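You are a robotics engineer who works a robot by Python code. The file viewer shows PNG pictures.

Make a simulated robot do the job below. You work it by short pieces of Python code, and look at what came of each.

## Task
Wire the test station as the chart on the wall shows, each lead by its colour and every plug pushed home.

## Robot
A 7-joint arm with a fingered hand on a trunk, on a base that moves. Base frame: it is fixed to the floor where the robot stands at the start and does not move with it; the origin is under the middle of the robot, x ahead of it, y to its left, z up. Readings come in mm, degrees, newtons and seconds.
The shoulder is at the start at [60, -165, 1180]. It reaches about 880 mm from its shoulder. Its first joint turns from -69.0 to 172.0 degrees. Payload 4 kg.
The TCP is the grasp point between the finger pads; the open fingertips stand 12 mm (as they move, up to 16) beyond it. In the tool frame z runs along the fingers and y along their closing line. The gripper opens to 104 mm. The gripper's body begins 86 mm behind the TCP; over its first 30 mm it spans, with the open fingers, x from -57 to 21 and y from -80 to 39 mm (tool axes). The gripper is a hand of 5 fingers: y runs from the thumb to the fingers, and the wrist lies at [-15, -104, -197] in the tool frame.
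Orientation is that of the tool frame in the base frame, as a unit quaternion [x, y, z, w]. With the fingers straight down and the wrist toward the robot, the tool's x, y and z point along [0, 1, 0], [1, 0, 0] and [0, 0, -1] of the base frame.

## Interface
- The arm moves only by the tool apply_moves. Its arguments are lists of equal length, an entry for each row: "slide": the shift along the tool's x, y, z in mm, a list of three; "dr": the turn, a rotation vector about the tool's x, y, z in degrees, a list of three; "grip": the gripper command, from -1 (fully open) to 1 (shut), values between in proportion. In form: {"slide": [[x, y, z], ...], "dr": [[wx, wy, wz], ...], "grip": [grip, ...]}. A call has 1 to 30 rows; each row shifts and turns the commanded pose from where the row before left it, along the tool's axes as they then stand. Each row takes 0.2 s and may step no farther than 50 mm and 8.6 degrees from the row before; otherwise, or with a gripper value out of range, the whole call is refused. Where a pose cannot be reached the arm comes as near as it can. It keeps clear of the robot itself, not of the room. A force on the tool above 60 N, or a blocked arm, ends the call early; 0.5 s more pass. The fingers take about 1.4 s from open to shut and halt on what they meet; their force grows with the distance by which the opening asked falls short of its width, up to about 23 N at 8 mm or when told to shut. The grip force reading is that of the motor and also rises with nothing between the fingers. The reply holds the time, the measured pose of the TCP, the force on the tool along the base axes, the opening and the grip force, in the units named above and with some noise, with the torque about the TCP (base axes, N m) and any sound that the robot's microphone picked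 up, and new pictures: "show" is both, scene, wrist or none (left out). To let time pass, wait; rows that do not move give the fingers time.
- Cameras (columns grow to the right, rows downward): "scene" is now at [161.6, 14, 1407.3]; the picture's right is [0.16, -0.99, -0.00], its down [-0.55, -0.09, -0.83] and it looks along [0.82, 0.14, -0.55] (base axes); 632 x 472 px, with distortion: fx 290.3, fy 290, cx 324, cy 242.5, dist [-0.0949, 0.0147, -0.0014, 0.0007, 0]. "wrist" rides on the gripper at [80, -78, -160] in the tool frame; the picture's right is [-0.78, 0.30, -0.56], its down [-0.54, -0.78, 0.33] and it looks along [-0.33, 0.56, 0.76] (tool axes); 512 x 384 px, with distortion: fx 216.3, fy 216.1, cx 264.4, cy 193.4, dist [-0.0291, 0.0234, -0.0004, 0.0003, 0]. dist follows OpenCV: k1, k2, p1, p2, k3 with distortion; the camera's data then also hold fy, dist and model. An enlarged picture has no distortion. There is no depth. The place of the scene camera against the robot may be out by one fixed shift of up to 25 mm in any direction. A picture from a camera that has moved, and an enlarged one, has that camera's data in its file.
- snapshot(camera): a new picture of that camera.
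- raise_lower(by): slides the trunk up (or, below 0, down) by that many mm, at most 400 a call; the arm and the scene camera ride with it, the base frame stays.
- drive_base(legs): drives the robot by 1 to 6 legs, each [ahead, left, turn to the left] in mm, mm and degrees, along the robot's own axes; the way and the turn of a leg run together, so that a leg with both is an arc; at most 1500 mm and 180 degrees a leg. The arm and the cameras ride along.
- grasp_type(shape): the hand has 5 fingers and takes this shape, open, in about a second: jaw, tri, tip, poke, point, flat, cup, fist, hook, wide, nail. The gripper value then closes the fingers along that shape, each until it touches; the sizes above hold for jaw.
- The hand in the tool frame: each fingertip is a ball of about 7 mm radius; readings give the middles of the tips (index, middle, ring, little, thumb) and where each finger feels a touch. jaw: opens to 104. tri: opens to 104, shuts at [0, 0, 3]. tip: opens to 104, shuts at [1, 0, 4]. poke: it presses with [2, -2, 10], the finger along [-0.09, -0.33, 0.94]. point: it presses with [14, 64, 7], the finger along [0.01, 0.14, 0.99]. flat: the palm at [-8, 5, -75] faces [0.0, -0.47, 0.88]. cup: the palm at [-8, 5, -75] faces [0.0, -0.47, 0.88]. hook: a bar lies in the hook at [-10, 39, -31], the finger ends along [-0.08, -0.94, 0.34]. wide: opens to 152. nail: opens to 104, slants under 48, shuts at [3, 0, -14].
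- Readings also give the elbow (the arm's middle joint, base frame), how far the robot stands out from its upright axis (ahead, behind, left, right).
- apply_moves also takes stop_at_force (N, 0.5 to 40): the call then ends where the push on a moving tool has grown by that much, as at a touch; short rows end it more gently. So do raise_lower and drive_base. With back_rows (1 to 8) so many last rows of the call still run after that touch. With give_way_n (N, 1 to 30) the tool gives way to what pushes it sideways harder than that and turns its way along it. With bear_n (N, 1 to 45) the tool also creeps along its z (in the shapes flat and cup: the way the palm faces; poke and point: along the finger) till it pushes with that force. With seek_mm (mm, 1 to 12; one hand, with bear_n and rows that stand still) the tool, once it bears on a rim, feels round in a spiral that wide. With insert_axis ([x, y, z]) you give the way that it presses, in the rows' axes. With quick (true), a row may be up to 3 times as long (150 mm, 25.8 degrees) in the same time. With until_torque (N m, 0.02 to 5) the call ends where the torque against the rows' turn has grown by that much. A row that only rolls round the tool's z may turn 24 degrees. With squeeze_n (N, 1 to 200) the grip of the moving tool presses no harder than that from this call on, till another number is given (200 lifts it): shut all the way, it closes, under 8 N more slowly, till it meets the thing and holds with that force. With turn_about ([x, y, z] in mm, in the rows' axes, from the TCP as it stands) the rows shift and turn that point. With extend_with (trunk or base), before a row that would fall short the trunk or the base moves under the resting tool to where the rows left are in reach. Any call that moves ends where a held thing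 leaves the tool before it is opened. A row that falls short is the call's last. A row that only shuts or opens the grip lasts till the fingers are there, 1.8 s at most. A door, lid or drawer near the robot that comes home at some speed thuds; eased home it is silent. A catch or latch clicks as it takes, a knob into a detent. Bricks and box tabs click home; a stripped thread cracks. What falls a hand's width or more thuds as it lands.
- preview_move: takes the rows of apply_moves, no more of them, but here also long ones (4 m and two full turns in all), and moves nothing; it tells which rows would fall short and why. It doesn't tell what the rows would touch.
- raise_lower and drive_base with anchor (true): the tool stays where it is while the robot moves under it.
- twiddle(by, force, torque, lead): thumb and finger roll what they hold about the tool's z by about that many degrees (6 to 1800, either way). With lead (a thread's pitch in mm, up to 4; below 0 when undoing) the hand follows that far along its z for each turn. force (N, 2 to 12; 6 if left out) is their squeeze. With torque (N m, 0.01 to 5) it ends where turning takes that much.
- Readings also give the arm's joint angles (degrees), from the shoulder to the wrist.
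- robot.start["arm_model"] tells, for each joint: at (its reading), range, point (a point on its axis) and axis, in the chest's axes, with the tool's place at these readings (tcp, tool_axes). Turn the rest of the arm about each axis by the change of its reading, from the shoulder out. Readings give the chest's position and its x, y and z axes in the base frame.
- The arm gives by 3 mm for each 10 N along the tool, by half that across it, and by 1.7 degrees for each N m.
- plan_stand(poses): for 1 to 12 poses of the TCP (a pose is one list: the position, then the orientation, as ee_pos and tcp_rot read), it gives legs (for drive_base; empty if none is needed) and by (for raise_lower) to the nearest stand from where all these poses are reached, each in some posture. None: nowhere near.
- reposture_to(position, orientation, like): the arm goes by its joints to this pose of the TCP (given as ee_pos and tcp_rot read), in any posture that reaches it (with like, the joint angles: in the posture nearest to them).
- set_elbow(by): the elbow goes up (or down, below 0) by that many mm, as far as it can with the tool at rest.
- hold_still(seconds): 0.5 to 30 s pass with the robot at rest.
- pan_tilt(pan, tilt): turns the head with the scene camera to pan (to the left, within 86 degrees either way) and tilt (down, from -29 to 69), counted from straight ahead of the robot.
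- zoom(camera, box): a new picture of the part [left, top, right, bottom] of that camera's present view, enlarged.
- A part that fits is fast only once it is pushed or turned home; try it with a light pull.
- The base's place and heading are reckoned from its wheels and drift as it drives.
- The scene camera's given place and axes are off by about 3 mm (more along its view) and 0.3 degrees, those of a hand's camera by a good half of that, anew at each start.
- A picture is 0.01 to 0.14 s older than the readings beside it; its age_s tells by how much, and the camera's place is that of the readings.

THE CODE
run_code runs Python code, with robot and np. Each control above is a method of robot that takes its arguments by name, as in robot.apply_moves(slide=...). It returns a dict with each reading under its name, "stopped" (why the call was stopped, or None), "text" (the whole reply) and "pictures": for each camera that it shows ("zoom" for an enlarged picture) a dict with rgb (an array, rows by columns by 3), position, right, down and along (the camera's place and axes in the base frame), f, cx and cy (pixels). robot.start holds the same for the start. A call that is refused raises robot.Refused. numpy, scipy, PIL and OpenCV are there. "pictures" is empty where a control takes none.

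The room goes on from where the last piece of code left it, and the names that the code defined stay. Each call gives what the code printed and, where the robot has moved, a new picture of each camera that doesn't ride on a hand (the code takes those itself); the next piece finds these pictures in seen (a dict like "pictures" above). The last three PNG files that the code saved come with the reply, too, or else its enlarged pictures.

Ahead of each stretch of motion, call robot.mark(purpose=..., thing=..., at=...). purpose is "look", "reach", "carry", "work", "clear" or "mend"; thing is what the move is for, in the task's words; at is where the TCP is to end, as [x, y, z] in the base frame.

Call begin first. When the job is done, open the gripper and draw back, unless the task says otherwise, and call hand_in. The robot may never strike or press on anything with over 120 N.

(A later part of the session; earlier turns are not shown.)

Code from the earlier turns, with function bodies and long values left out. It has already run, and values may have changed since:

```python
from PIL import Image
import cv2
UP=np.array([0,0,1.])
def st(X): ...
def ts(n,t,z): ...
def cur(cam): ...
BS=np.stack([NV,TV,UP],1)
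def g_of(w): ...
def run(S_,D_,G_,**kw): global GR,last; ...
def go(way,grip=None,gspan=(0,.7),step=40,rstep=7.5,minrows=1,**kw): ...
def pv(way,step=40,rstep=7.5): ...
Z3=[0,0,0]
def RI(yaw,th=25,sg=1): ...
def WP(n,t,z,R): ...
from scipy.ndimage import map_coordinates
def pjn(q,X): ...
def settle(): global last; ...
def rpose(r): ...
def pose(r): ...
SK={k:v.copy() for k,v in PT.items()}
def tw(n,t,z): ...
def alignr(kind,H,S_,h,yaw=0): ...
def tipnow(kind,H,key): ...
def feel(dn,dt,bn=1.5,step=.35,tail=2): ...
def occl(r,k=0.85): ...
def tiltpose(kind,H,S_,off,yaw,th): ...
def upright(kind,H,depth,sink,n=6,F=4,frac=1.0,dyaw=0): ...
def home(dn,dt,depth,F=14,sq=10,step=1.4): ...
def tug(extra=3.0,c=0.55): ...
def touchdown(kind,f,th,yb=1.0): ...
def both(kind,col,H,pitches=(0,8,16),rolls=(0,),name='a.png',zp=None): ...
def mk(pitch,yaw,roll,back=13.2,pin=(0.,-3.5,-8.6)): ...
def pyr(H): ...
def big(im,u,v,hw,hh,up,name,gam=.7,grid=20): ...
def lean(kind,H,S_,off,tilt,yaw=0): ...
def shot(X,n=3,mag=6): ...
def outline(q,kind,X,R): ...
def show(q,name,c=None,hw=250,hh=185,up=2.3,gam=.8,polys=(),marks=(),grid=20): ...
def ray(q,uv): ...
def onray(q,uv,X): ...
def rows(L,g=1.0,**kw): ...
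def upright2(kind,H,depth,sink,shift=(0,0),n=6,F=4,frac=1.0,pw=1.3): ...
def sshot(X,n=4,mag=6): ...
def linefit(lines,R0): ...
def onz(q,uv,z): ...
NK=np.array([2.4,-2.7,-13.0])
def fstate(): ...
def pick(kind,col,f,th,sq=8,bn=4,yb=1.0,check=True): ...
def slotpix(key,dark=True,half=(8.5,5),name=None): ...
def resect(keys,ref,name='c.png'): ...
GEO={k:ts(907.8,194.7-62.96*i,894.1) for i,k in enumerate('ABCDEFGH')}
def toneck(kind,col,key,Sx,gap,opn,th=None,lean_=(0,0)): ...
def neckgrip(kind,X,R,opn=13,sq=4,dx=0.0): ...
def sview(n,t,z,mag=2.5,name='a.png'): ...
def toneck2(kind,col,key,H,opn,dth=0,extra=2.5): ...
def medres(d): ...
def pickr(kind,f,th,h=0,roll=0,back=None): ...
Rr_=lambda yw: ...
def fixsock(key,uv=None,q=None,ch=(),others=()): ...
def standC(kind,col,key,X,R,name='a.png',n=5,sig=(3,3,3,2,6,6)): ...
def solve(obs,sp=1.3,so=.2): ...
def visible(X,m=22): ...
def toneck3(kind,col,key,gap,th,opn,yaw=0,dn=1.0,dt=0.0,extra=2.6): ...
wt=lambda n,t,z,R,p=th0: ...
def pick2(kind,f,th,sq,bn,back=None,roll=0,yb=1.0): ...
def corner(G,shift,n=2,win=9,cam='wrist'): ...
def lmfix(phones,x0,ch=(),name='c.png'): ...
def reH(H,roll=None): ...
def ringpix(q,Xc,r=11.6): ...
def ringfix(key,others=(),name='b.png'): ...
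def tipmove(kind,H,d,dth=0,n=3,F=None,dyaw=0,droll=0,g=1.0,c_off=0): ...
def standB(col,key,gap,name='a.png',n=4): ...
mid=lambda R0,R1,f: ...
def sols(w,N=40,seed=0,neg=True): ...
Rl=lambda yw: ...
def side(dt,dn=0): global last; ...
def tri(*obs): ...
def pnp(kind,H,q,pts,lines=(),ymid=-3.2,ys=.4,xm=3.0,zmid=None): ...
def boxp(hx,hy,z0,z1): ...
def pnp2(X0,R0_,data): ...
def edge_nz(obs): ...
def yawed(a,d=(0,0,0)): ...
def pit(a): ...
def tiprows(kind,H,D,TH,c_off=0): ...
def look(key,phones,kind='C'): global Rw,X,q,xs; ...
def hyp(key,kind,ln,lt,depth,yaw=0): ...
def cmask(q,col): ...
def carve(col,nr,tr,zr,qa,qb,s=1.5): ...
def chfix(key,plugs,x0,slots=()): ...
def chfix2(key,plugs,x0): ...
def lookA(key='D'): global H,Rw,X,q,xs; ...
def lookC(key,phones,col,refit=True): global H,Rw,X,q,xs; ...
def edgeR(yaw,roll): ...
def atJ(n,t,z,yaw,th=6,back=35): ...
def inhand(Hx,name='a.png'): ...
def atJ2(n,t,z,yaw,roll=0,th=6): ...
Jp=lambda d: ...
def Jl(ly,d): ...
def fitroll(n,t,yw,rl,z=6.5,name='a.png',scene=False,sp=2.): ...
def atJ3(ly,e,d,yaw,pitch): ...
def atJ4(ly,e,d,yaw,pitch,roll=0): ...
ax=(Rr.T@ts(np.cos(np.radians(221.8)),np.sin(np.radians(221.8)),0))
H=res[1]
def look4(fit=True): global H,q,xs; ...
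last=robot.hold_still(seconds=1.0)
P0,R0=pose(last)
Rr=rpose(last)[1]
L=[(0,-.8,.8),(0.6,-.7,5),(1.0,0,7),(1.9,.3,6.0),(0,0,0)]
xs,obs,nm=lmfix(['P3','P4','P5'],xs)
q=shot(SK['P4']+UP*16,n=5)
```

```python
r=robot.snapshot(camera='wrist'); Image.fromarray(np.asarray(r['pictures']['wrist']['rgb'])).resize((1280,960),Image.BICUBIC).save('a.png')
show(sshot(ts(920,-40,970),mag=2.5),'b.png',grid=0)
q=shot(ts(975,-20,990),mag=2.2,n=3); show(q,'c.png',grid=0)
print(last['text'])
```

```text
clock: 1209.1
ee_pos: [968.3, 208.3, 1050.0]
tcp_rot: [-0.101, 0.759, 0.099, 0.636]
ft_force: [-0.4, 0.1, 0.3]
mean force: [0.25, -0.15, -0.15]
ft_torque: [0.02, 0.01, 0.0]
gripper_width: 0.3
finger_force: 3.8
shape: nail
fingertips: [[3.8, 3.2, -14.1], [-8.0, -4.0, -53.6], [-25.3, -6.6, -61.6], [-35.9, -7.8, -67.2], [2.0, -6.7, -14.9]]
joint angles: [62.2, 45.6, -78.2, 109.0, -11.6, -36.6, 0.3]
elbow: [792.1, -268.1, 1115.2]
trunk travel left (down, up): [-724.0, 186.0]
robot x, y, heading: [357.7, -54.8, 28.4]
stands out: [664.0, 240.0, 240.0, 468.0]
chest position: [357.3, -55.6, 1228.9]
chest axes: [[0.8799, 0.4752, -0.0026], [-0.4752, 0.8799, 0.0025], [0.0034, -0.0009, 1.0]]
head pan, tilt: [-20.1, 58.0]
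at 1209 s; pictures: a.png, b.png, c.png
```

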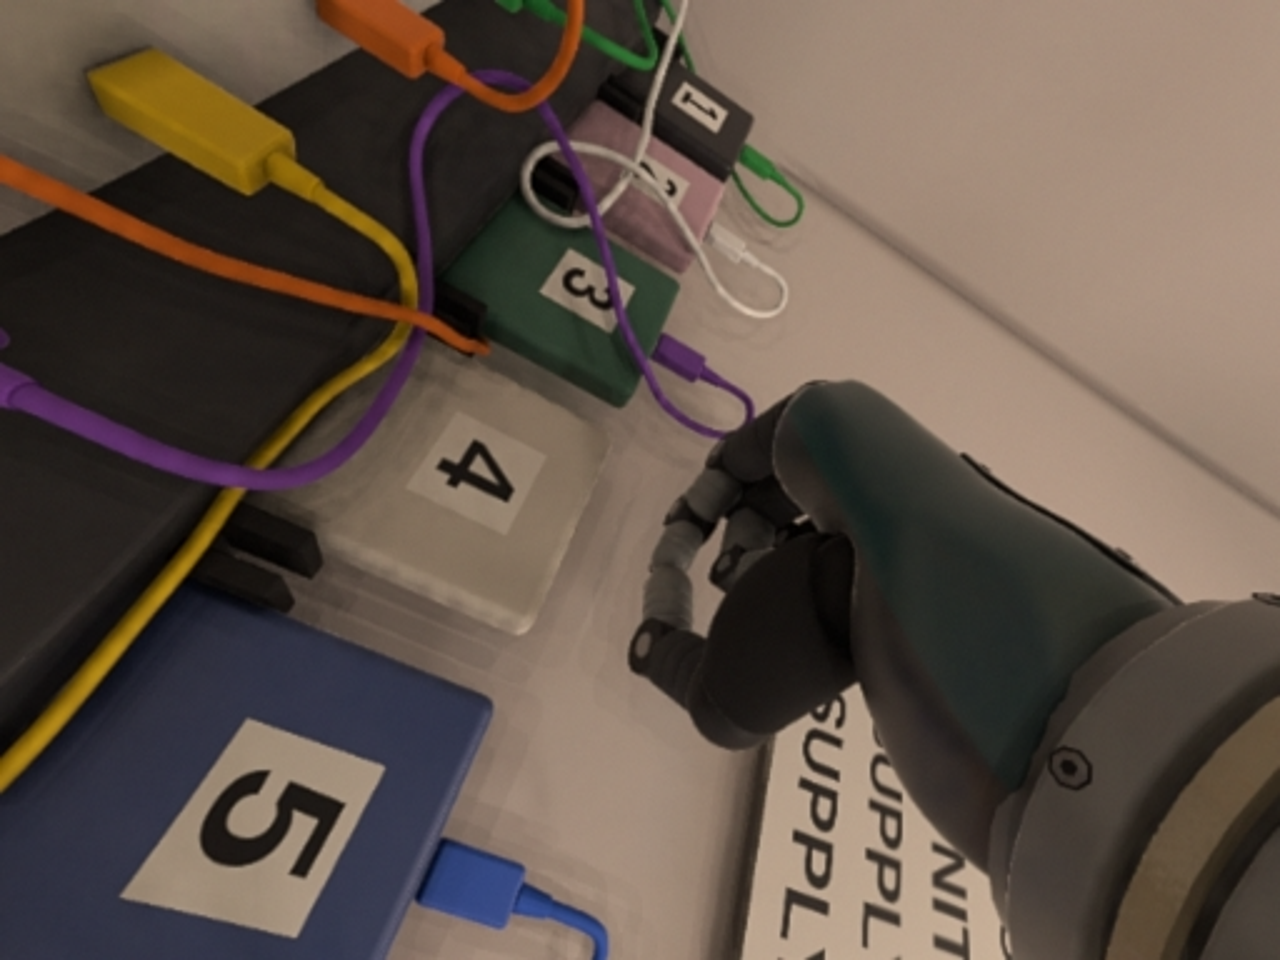

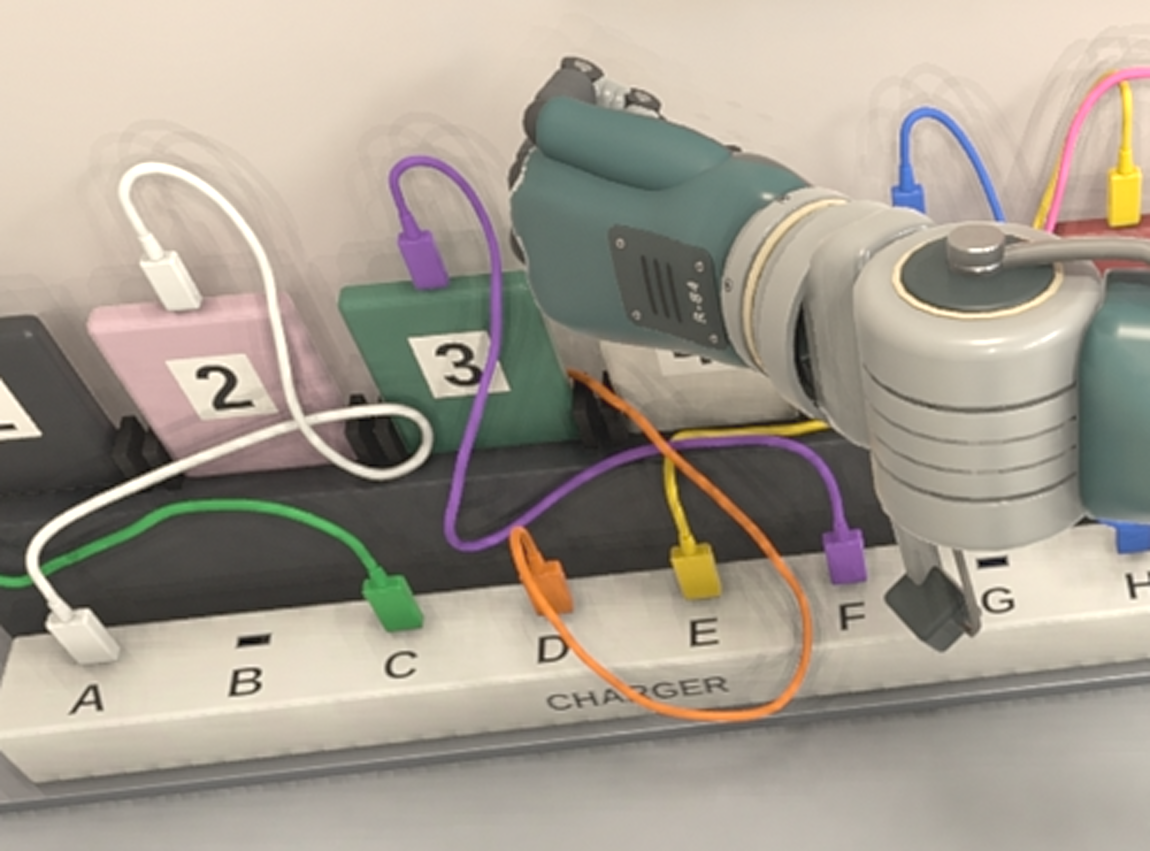

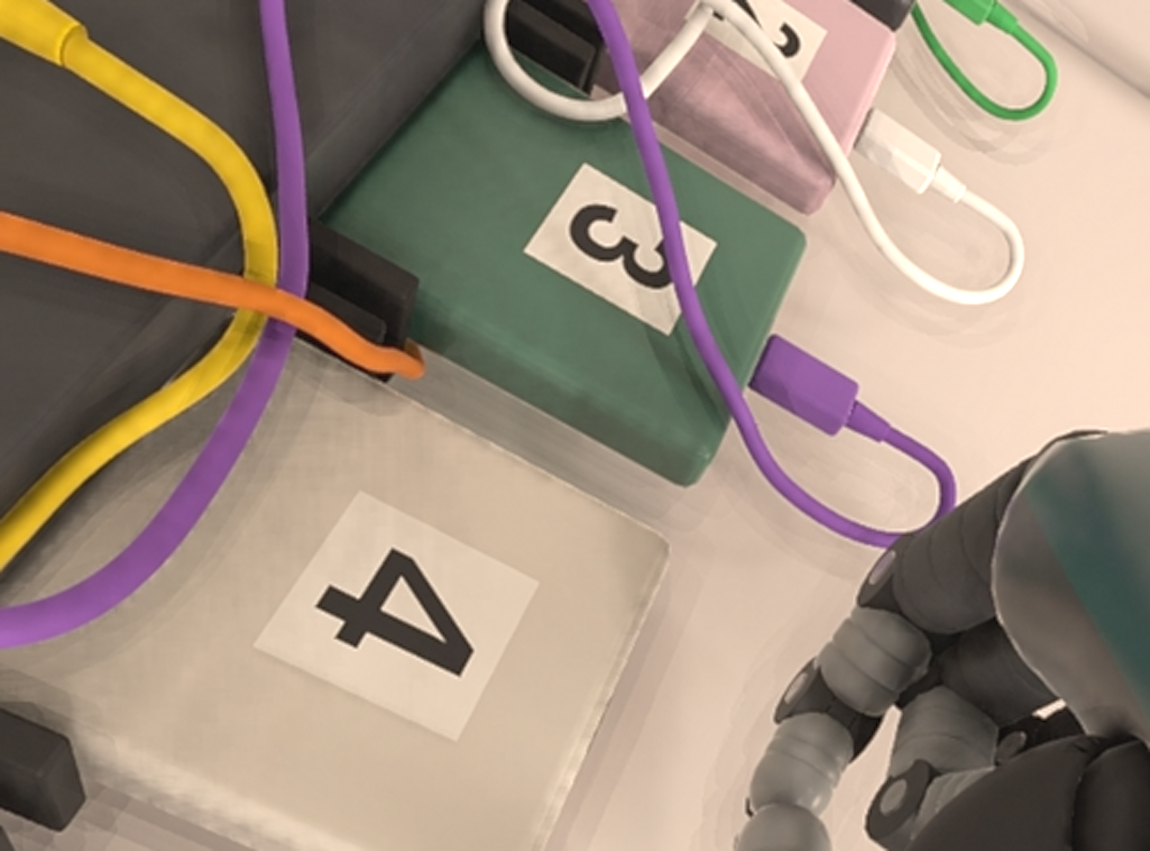

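```python
def omask(q):
    im=np.asarray(q['rgb'],np.float32); r,g,b=im[...,0],im[...,1],im[...,2]
    return ((r>1.55*g)&(r<3.4*g)&(b<.62*g)&(r>40))
qs=sshot(ts(905,-45,945),mag=3.2); fw=cur('wrist')
qw1=shot(ts(935,-45,960),mag=2.0,n=3)
ms=omask(qs); mw=omask(qw1)
from scipy.ndimage import distance_transform_edt as edt
ds=edt(~ms)-edt(ms); dw=edt(~mw)-edt(mw)
N,T,Z=np.meshgrid(np.arange(840,1000,1.5),np.arange(-130,30,1.5),np.arange(890,1000,1.5),indexing='ij'); G=np.stack([N,T,Z],-1).reshape(-1,3); Xg=G@BS.T
def samp(q,d):
    uv=pjn(q,Xg); ok=(uv[:,0]>1)&(uv[:,1]>1)&(uv[:,0]<d.shape[1]-2)&(uv[:,1]<d.shape[0]-2)
    return np.where(ok,map_coordinates(d,[uv[:,1],uv[:,0]],order=1,mode='nearest'),99)
a=samp(qs,ds); b=samp(qw1,dw); m=(a<0)&(b<-1); pts=G[m]; print(len(pts))
for n0 in np.arange(860,1000,8):
    k=(pts[:,0]>=n0)&(pts[:,0]<n0+8)&(pts[:,1]<-15)
    if k.any(): print(pts[k].mean(0).round(1),pts[k].std(0).round(1),k.sum())
show(qs,'a.png',grid=0); show(qw1,'b.png',grid=0)
```

```text
3194
[905.9 -90.5 931.6] [1.8 2.3 5.9] 75
[912.4 -85.2 932.9] [2.1 3.9 9.1] 256
[919.6 -78.5 935.6] [ 2.1  4.8 10.6] 381
[927.6 -70.8 938.8] [ 2.6  5.3 10.9] 443
[935.8 -62.1 943.9] [ 2.1  4.9 10.2] 290
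[943.3 -54.7 949.5] [ 2.1  4.2 10.7] 228
[951.4 -46.5 957. ] [2.6 3.6 8. ] 172
[959.9 -39.2 959.3] [2.1 2.6 3.3] 130
[967.4 -33.6 958.1] [2.1 2.5 3.3] 118
[975.5 -27.4 957. ] [2.5 2.8 3.1] 110
[983.5 -21.4 955.1] [2.1 2.5 2.9] 73
[990.6 -17.4 951.6] [2.  1.4 2.2] 29
at 1209 s; pictures: a.png, b.png
```

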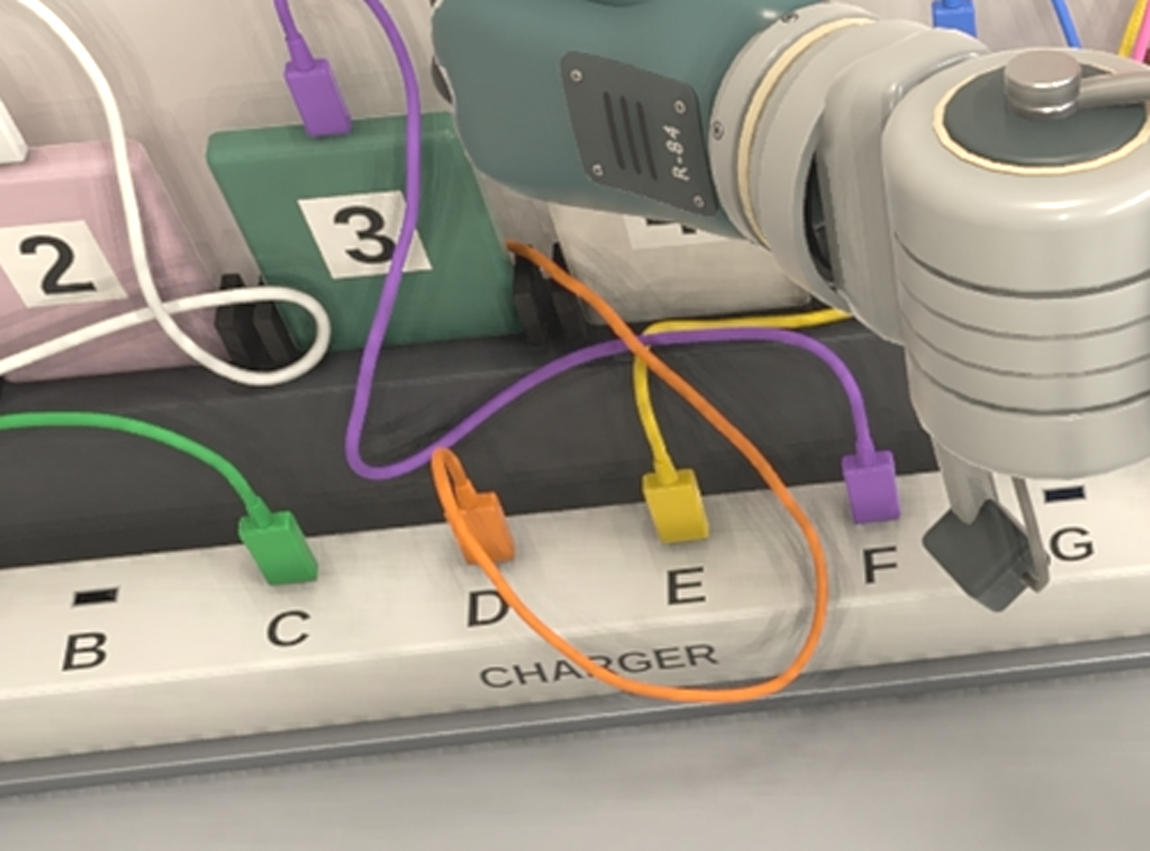

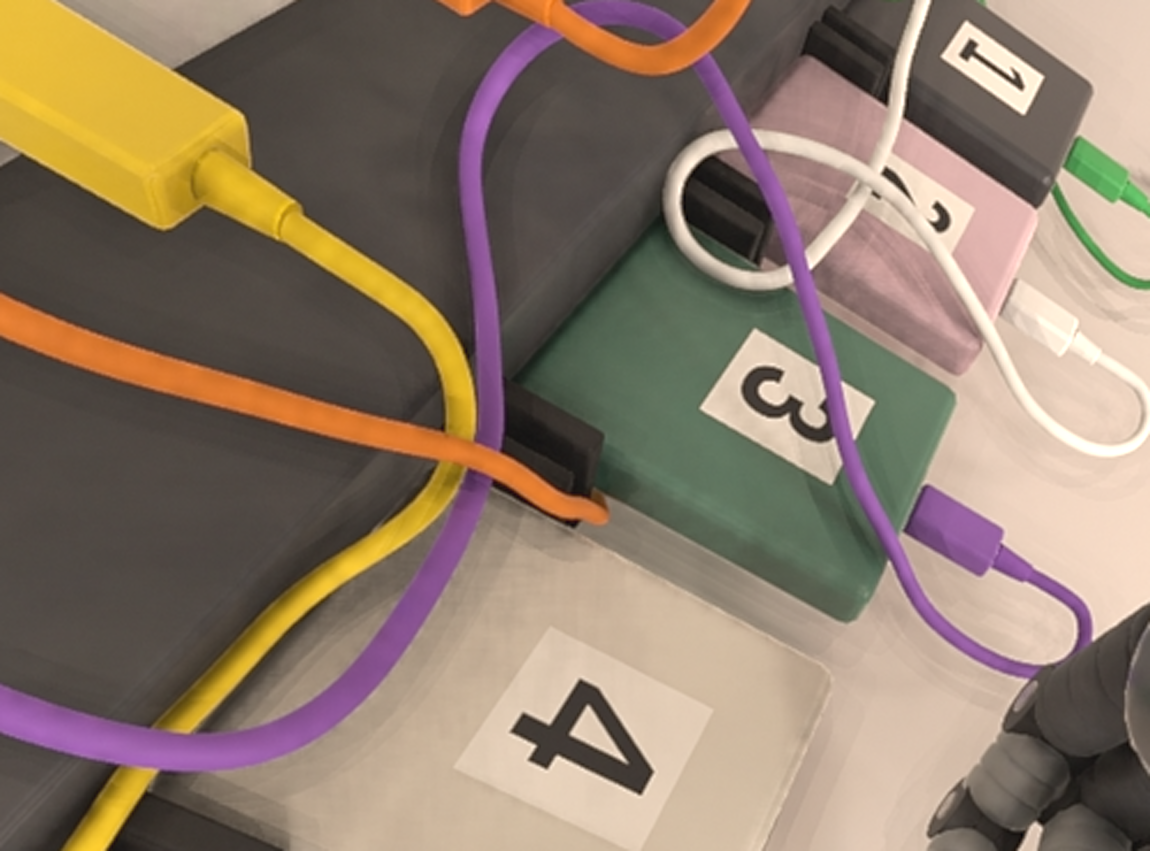

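```python
V1=[shot(ts(935,-55,950),mag=2.0,n=3),shot(ts(905,-85,925),mag=2.0,n=3)]
w=WP(885,-62,1030,RI(-18,36)); print('cam',st(w[0]+w[1]@[80,-78,-160]))
P0,R0=pose(last); w1=(P0+ts(-35,0,4),mid(R0,w[1],.3))
pv([w1,w])
robot.mark(purpose='mend',thing='orange cord (small plug fell behind the phones)',at=w[0].tolist())
go([w1,w],grip=g_of(14),step=25); settle()
xs,obs,nm=lmfix(['P3','P4','P5'],xs)
V2=shot(ts(915,-60,935),mag=2.0,n=3); show(V2,'a.png',grid=0)
VS=sshot(ts(915,-45,945),mag=3.2); show(VS,'b.png',grid=0)
show(shot(ts(975,-25,955),mag=5,n=3),'c.png',grid=0)
```

```text
cam [ 706.2  -83.6 1052.7]
5 rows: every row is in reach
fingertips at the last pose, as now bent (base frame): [[868.0, 194.0, 1029.0], [842.0, 186.0, 1063.0], [846.0, 183.0, 1080.0], [848.0, 183.0, 1093.0], [868.0, 183.0, 1032.0]]
t 1210.8 tcp [ 899.4  -64.6 1023. ] F [-0.1  0.6 -0.9] w 14.0 ff 0.2 q [66, 38, -78, 121, 15, -73, 5] stopped None
   | joints allow a turn about the tool's z of: [160.0, -220.0]
   rows 6 err [ 1.2 -0.6 -0.4] [-0.2 -0.1  0.3]
shift [-1.  -0.9 -1.1] {"('P3', 0)": 0.34, "('P3', 1)": 0.95, "('P3', 2)": 0.21, "('P3', 3)": 0.27, "('P4', 0)": 0.06, "('P4', 1)": 0.08, "('P4', 2)": 0.03, "('P4', 3)": 0.18, "('P5', 0)": 0.19, "('P5', 1)": 0.26, "('P5', 2)": 0.34, "('P5', 3)": 0.31}
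at 1211 s; pictures: scene, a.png, b.png, c.png
```

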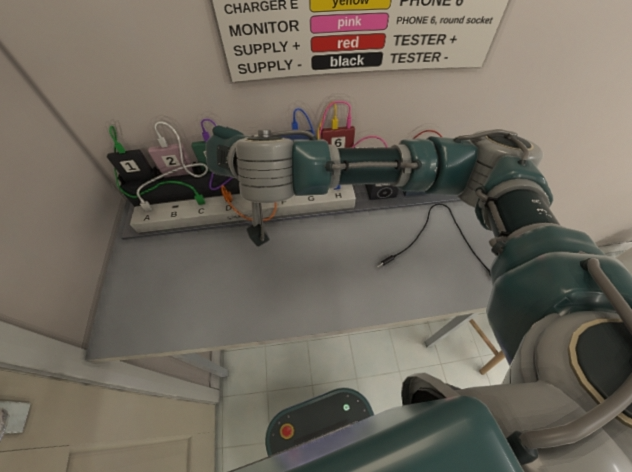

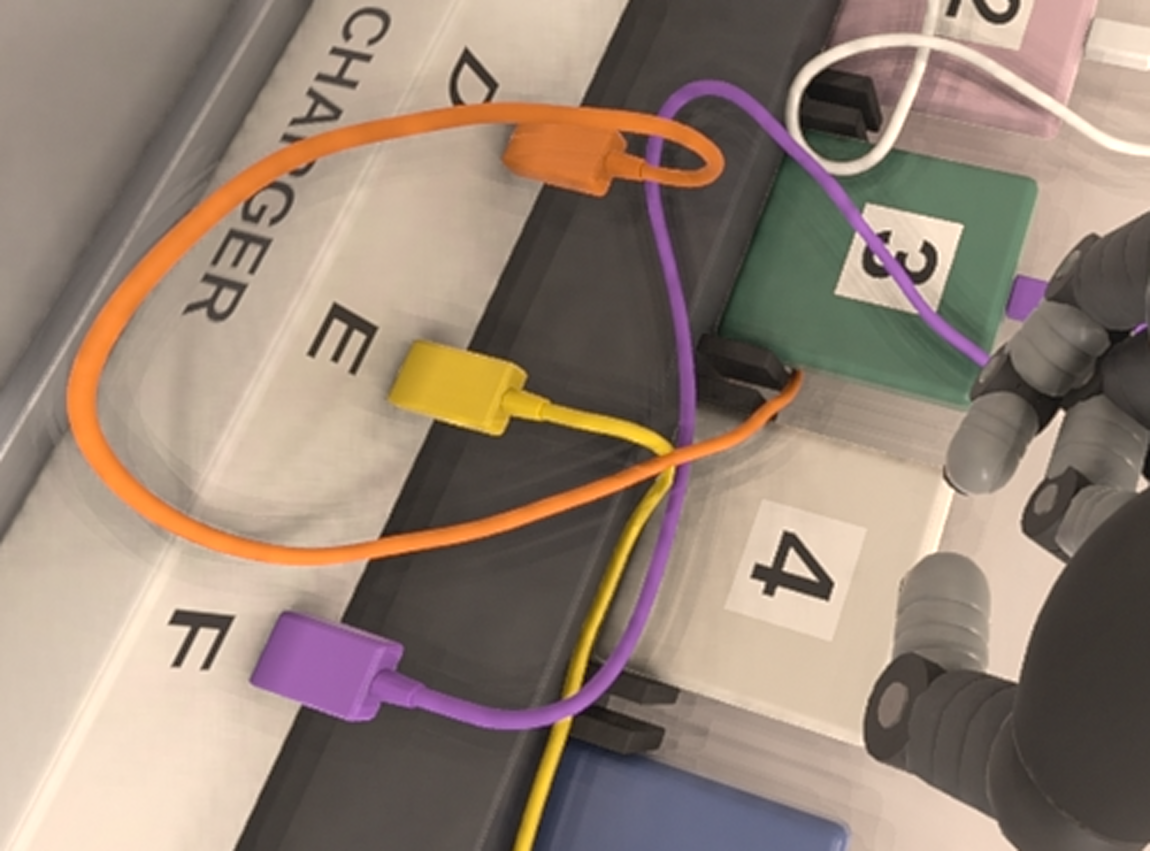

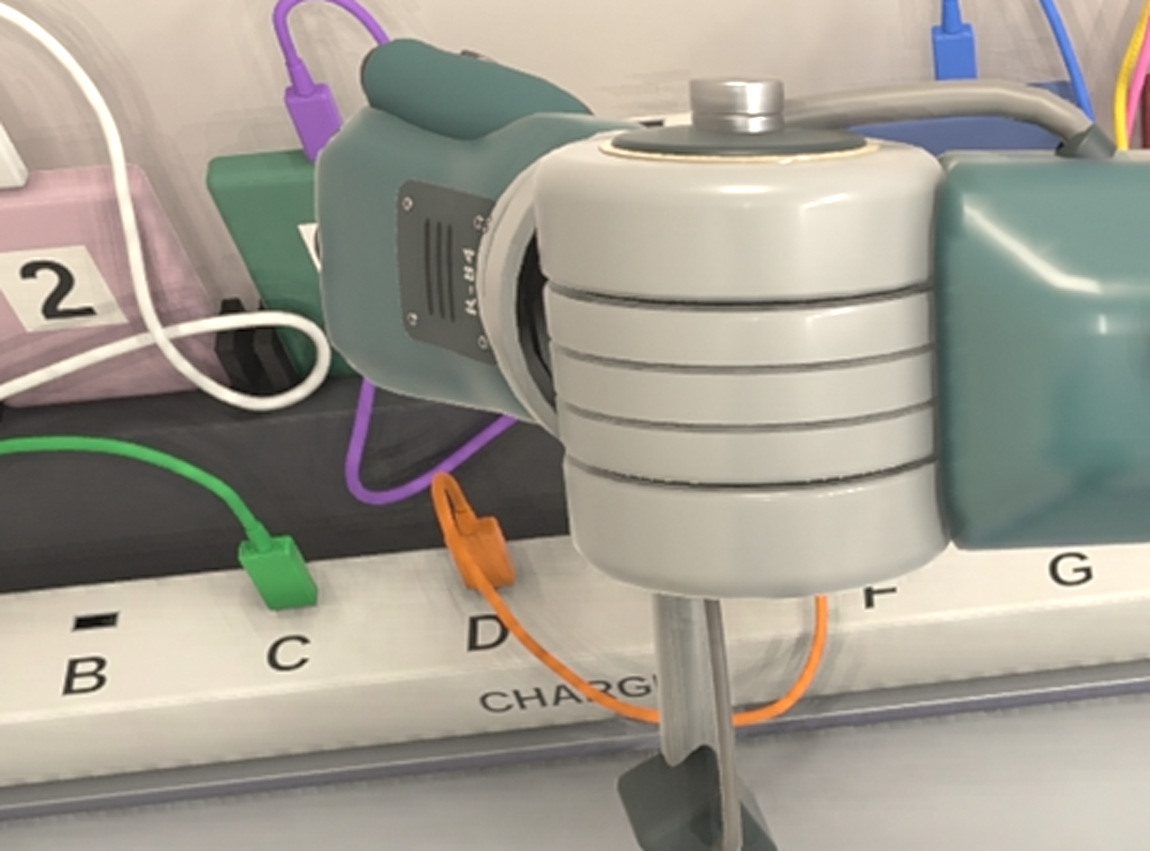

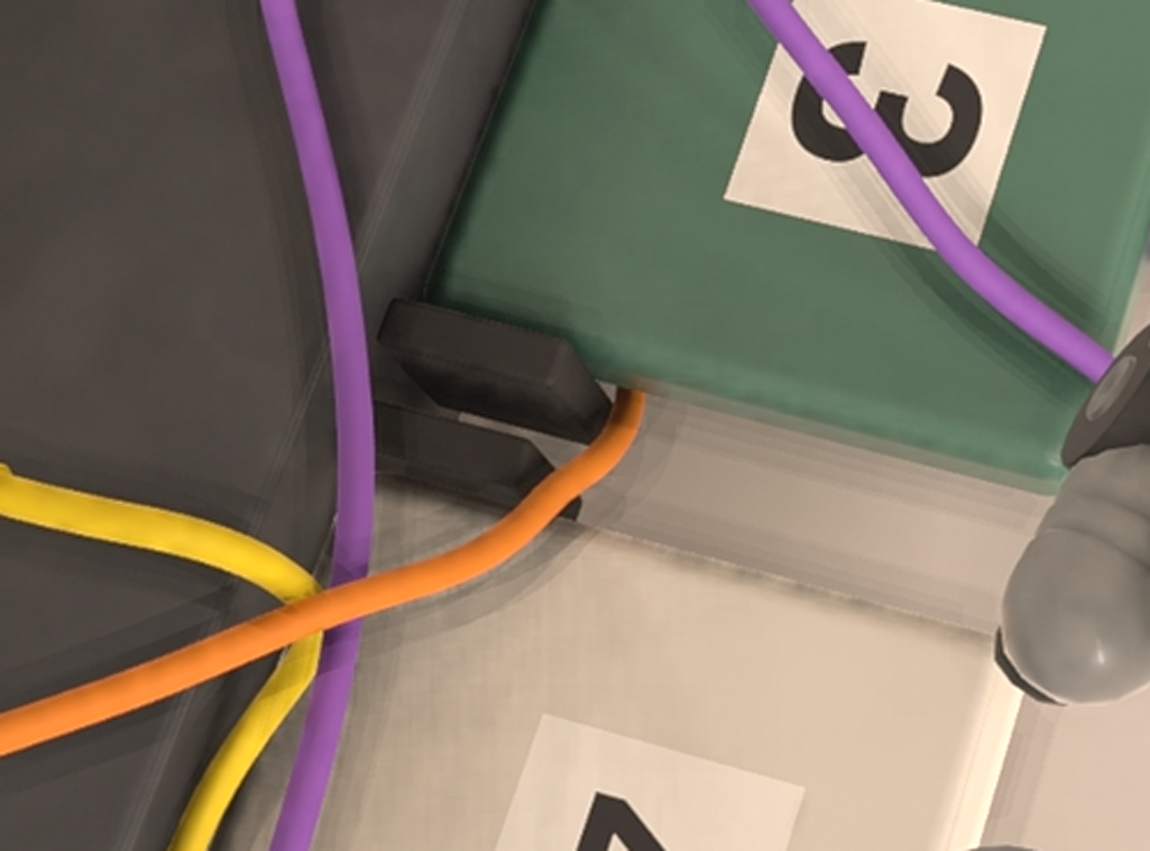

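```python
def cmask(q,c):
    im=np.asarray(q['rgb'],np.float32); r,g,b=im[...,0],im[...,1],im[...,2]
    if c=='o': return (r>1.55*g)&(r<3.4*g)&(b<.62*g)&(r>40)
    if c=='p': return (b>1.35*g)&(r>1.2*g)&(b>35)
    if c=='y': return (r>.95*g)&(r<1.5*g)&(b<.45*g)&(g>40)
N,T,Z=np.meshgrid(np.arange(820,1000,1.2),np.arange(-150,40,1.2),np.arange(880,1000,1.2),indexing='ij'); G=np.stack([N,T,Z],-1).reshape(-1,3); Xg=G@BS.T
def sd(q,c):
    m=cmask(q,c); d=edt(~m)-edt(m); uv=pjn(q,Xg); dep=(Xg-q['position'])@q['along']
    ok=(uv[:,0]>1)&(uv[:,1]>1)&(uv[:,0]<d.shape[1]-2)&(uv[:,1]<d.shape[0]-2)&(dep>20)
    return np.where(ok,map_coordinates(d,[uv[:,1],uv[:,0]],order=1,mode='nearest')*dep/q['f'],np.nan)
CL={}
for c in 'opy':
    s1=np.fmin(sd(V1[0],c),sd(V1[1],c)); s2=sd(V2,c); s3=sd(qs,c)
    m=(s2<-.3)&(s3<.8)&(np.isnan(s1)|(s1<.3)); CL[c]=G[m]; print(c,m.sum())
import matplotlib; matplotlib.use('Agg'); import matplotlib.pyplot as plt
fig,ax=plt.subplots(1,3,figsize=(18,6.5))
for c,cc in zip('opy',('orange','purple','gold')):
    p=CL[c]; ax[0].scatter(-p[:,1],p[:,0],s=2,c=cc); ax[1].scatter(p[:,0],p[:,2],s=2,c=cc); ax[2].scatter(-p[:,1],p[:,2],s=2,c=cc)
for a_,l in zip(ax,(('-t','n'),('n','z'),('-t','z'))): a_.set_aspect('equal'); a_.grid(); a_.set_xlabel(l[0]); a_.set_ylabel(l[1])
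plt.tight_layout(); plt.savefig('a.png',dpi=80)
```

```text
o 37028
p 19186
y 11244
Traceback (most recent call last):
  File "code593", line 15, in <module>
    import matplotlib; matplotlib.use('Agg'); import matplotlib.pyplot as plt
    ^^^^^^^^^^^^^^^^^
ModuleNotFoundError: No module named 'matplotlib'
at 1211 s; pictures: none, as the robot has not moved
```

```python
def plot3(CL,name='a.png',sc=3.0,extra=()):
    cols={'o':(255,140,0),'p':(170,80,220),'y':(230,210,0)}; outs=[]
    for (ia,sa,ra),(ib,rb) in [((1,-1,(-40,150)),(0,(820,1000))),((0,1,(820,1000)),(2,(850,1030))),((1,-1,(-40,150)),(2,(850,1030)))]:
        im=np.full((int((rb[1]-rb[0])*sc),int((ra[1]-ra[0])*sc),3),255,np.uint8)
        for v in range(int(np.ceil(ra[0]/20)*20),ra[1],20): x=int((v-ra[0])*sc); cv2.line(im,(x,0),(x,im.shape[0]),(215,215,215)); cv2.putText(im,str(v*sa),(x+1,im.shape[0]-4),0,.35,(0,0,0))
        for v in range(int(np.ceil(rb[0]/20)*20),rb[1],20): y=int((rb[1]-v)*sc); cv2.line(im,(0,y),(im.shape[1],y),(215,215,215)); cv2.putText(im,str(v),(0,y-2),0,.35,(0,0,0))
        for c,p in CL.items():
            for a,b in zip(p[:,ia]*sa,p[:,ib]): cv2.circle(im,(int((a-ra[0])*sc),int((rb[1]-b)*sc)),1,cols.get(c,(0,0,0)),-1)
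        for p,r in extra: cv2.circle(im,(int((p[ia]*sa-ra[0])*sc),int((rb[1]-p[ib])*sc)),int(r*sc),(0,0,0),1)
        outs.append(im)
    Image.fromarray(np.hstack(outs)).save(name)
for c in 'opy':
    s1=np.fmin(sd(V1[0],c),sd(V1[1],c)); s2=sd(V2,c); s3=sd(qs,c)
    m=(s2<-.5)&(s3<.3)&((s1<0)|(np.isnan(s1)&(G[:,0]<900))); CL[c]=G[m]; print(c,m.sum())
plot3(CL)
```

```text
o 30845
p 7163
y 10078
at 1211 s; pictures: a.png
```

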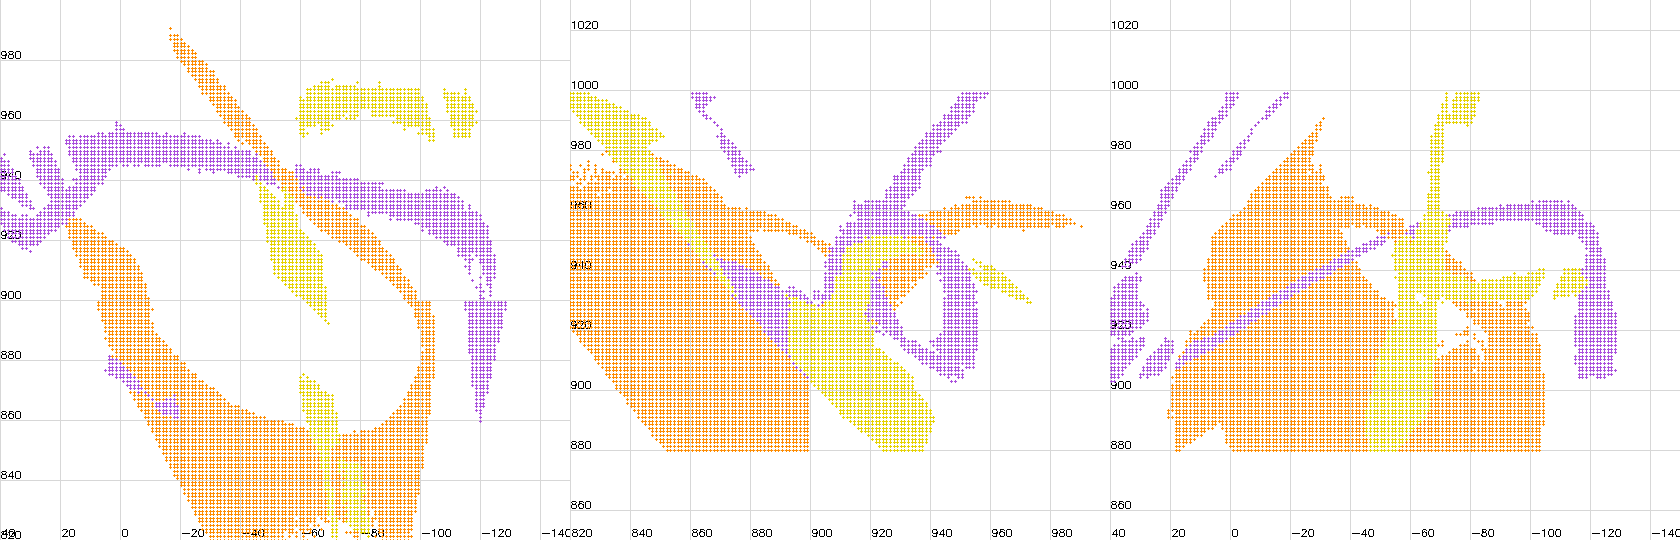

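```python
ims=[]
for q_ in (V1[0],V1[1],V2,qs):
    im=np.asarray(q_['rgb']).astype(np.uint8).copy(); im[cmask(q_,'o')]=(255,255,255); im[cmask(q_,'p')]=(0,255,255); im[cmask(q_,'y')]=(0,255,0); ims.append(cv2.resize(im,(600,450)))
    print(st(q_['position']),q_['f'],q_['rgb'].shape)
Image.fromarray(np.vstack([np.hstack(ims[:2]),np.hstack(ims[2:])])).save('a.png')
```

```text
[ 816.5 -150.9  996.6] 428.9 (384, 512, 3)
[ 816.5 -150.9  996.6] 428.6 (384, 512, 3)
[ 707.8  -87.9 1050.7] 428.9 (384, 512, 3)
[ 450.8 -152.  1405.6] 879.9 (472, 632, 3)
at 1211 s; pictures: a.png
```

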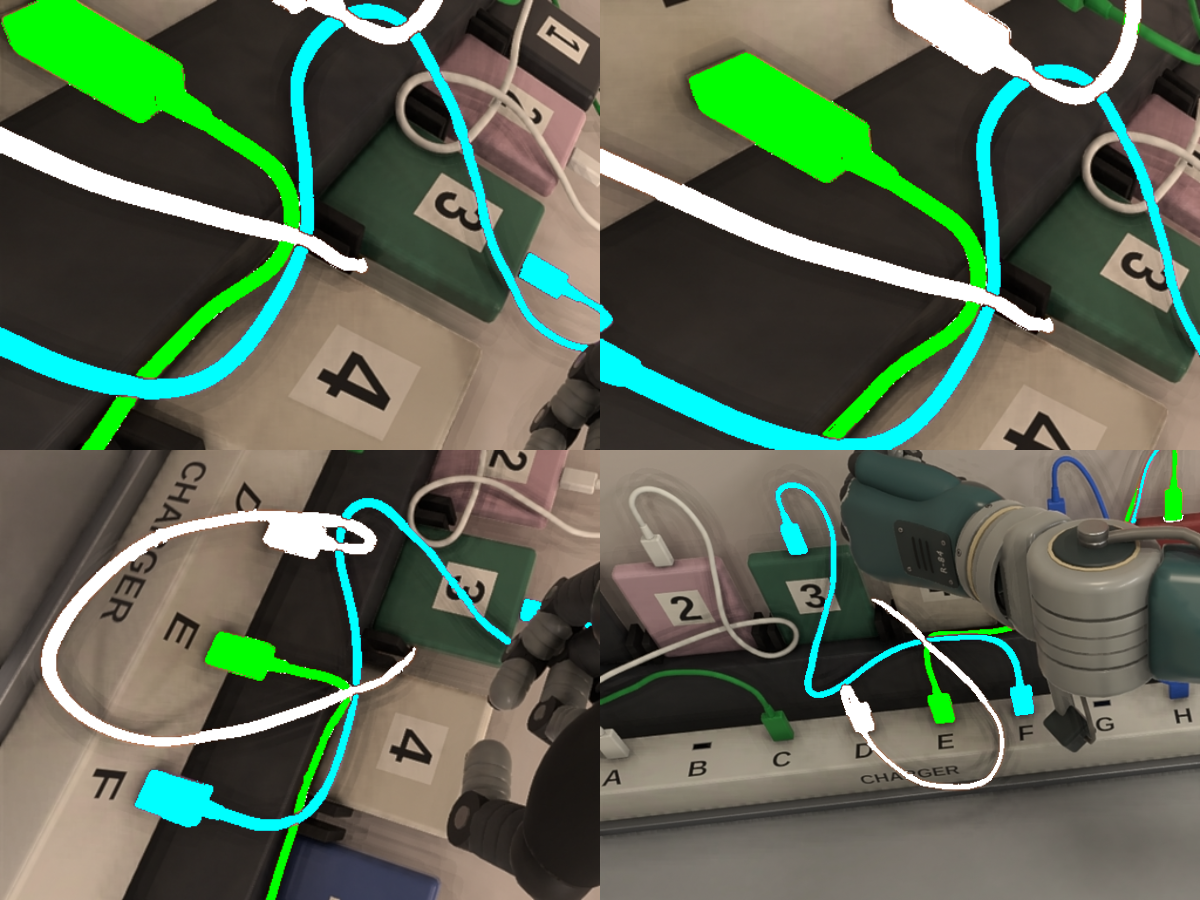

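```python
for q_ in (V1[0],V2,qs):
    s=sd(q_,'o'); print(np.nanmin(s),np.nanmax(s),np.isnan(s).mean(),(s<-.5).mean(), pjn(q_,np.array([ts(912,4,906)])))
```

```text
-4.7160759460621025 76.86012413379723 0.5106264150943396 0.016049056603773586 [[226.  -29.5]]
-12.086574942024892 76.54652194929906 0.09936352201257861 0.050369811320754715 [[252.5  72.6]]
-8.960019202238866 99.0896475543862 0.0 0.045677987421383646 [[274.4 281.3]]
at 1211 s; pictures: none, as the robot has not moved
```

```python
for c in 'opy':
    s1=np.fmin(sd(V1[0],c),sd(V1[1],c)); s2=sd(V2,c); s3=sd(qs,c)
    m=(s2<-.9)&(s3<1.0)&(s1<-.9); CL[c]=G[m]; print(c,m.sum())
plot3(CL)
pts=CL['o']
for n0 in np.arange(880,1000,6):
    k=(pts[:,0]>=n0)&(pts[:,0]<n0+6)&(pts[:,1]<-15)
    if k.any(): print(pts[k].mean(0).round(1),pts[k].std(0).round(1),k.sum())
```

```text
o 6633
p 2481
y 6893
[901.4 -96.8 913.7] [1.4 1.2 2.3] 40
[906.4 -93.1 917.8] [1.7 1.6 3.6] 94
[912.5 -87.9 924. ] [1.7 2.2 4.4] 122
[918.5 -81.3 930.6] [1.7 3.  4.9] 164
[924.4 -74.  937.3] [1.7 3.3 5.1] 177
[930.3 -66.4 943.7] [1.7 3.2 4.4] 161
[936.1 -59.8 948.3] [1.7 3.  4.1] 94
[942.2 -53.  954.9] [1.7 1.7 2.2] 47
[948.4 -48.7 956.9] [1.8 1.5 1.6] 45
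[954.4 -44.  958.2] [1.7 1.9 1.4] 43
[960.6 -38.9 958.6] [1.7 2.1 1.7] 73
[966.4 -34.  958.6] [1.7 2.3 1.8] 84
[972.3 -29.  958.7] [1.7 2.4 1.5] 65
[978.  -24.4 958.2] [1.6 1.8 1. ] 36
[983.4 -21.5 956.4] [1.4 1.6 0.8] 10
[989.2 -16.8 955.6] [0. 0. 0.] 1
at 1211 s; pictures: a.png
```

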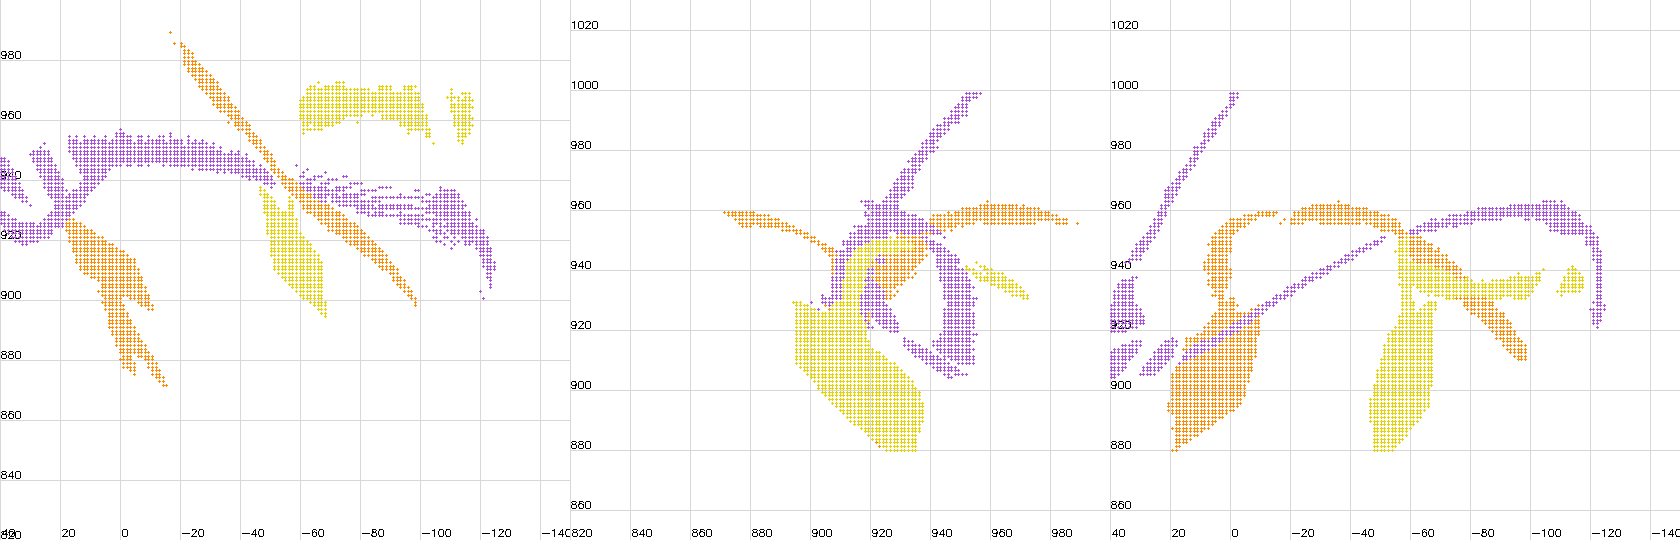

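```python
Rg=RI(0,50); tgt=np.array([889,-99,909.]); w=(ts(*tgt)-Rg[:,2]*32-Rg@NK,Rg); print(st(w[0]),'cam',st(w[0]+w[1]@[80,-78,-160]))
P0,R0=pose(last); w1=(0.5*(P0+w[0])+ts(-14,0,8),mid(R0,Rg,.5))
pv([w1,w])
robot.mark(purpose='mend',thing='orange cord, front loop',at=w[0].tolist())
go([w1,w],step=25); settle()
V3=shot(ts(895,-80,920),mag=2.2,n=3); show(V3,'b.png',grid=0)
for c in 'opy':
    s1=np.fmin(sd(V1[0],c),sd(V1[1],c)); s2=sd(V2,c); s3=sd(qs,c); s4=sd(V3,c)
    m=(s2<-.7)&(s3<1.2)&(np.isnan(s1)|(s1<0))&(s4<-.7); CL[c]=G[m]; print(c,m.sum())
plot3(CL)
pts=CL['o']
for n0 in np.arange(850,950,6):
    k=(pts[:,0]>=n0)&(pts[:,0]<n0+6)&(pts[:,1]<-50)
    if k.any(): print(pts[k].mean(0).round(1),pts[k].std(0).round(1),k.sum())
```

```text
[878.6 -96.3 925.1] cam [ 714.5 -174.3  996.2]
4 rows: every row is in reach
fingertips at the last pose, as now bent (base frame): [[855.0, 164.0, 935.0], [849.0, 143.0, 968.0], [857.0, 142.0, 985.0], [861.0, 142.0, 997.0], [864.0, 136.0, 936.0]]
t 1212.6 tcp [878.4 -96.2 925.8] F [-0.8 -0.4 -0.4] w 14.0 ff 0.0 q [62, 51, -83, 116, 34, -40, -9] stopped None
   | joints allow a turn about the tool's z of: [170.0, -220.0]
   rows 5 err [-0.2  0.1  0.7] [ 0.5 -0.2 -0.1]
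o 10590
p 5788
y 3716
[851.9 -82.7 889.8] [ 1.7 16.2  1.7] 86
[858.4 -95.4 890.1] [1.7 6.  1.9] 51
[864.2 -99.3 891.3] [1.7 1.3 1.6] 43
[ 870.4 -101.6  892.9] [1.7 1.1 1.8] 43
[ 876.6 -103.   895.5] [1.7 0.9 2.2] 43
[ 882.5 -103.8  898.2] [1.7 0.6 2.1] 45
[ 888.3 -103.5  901. ] [1.7 0.5 2.7] 48
[ 894.7 -101.7  904.9] [1.7 1.1 3.3] 64
[900.2 -99.4 907.7] [1.7 1.3 2.7] 73
[905.5 -96.5 910.1] [1.6 3.6 8. ] 22
[913.2 -84.4 931.2] [1.5 2.  2.8] 62
[918.6 -80.9 932. ] [1.7 2.5 3.9] 161
[924.1 -77.2 932.6] [1.7 2.3 3.9] 145
[929.4 -72.8 934.2] [1.5 1.5 2.3] 42
[934.6 -69.  934.6] [0.6 0.6 0.6] 2
at 1213 s; pictures: scene, b.png, a.png
```

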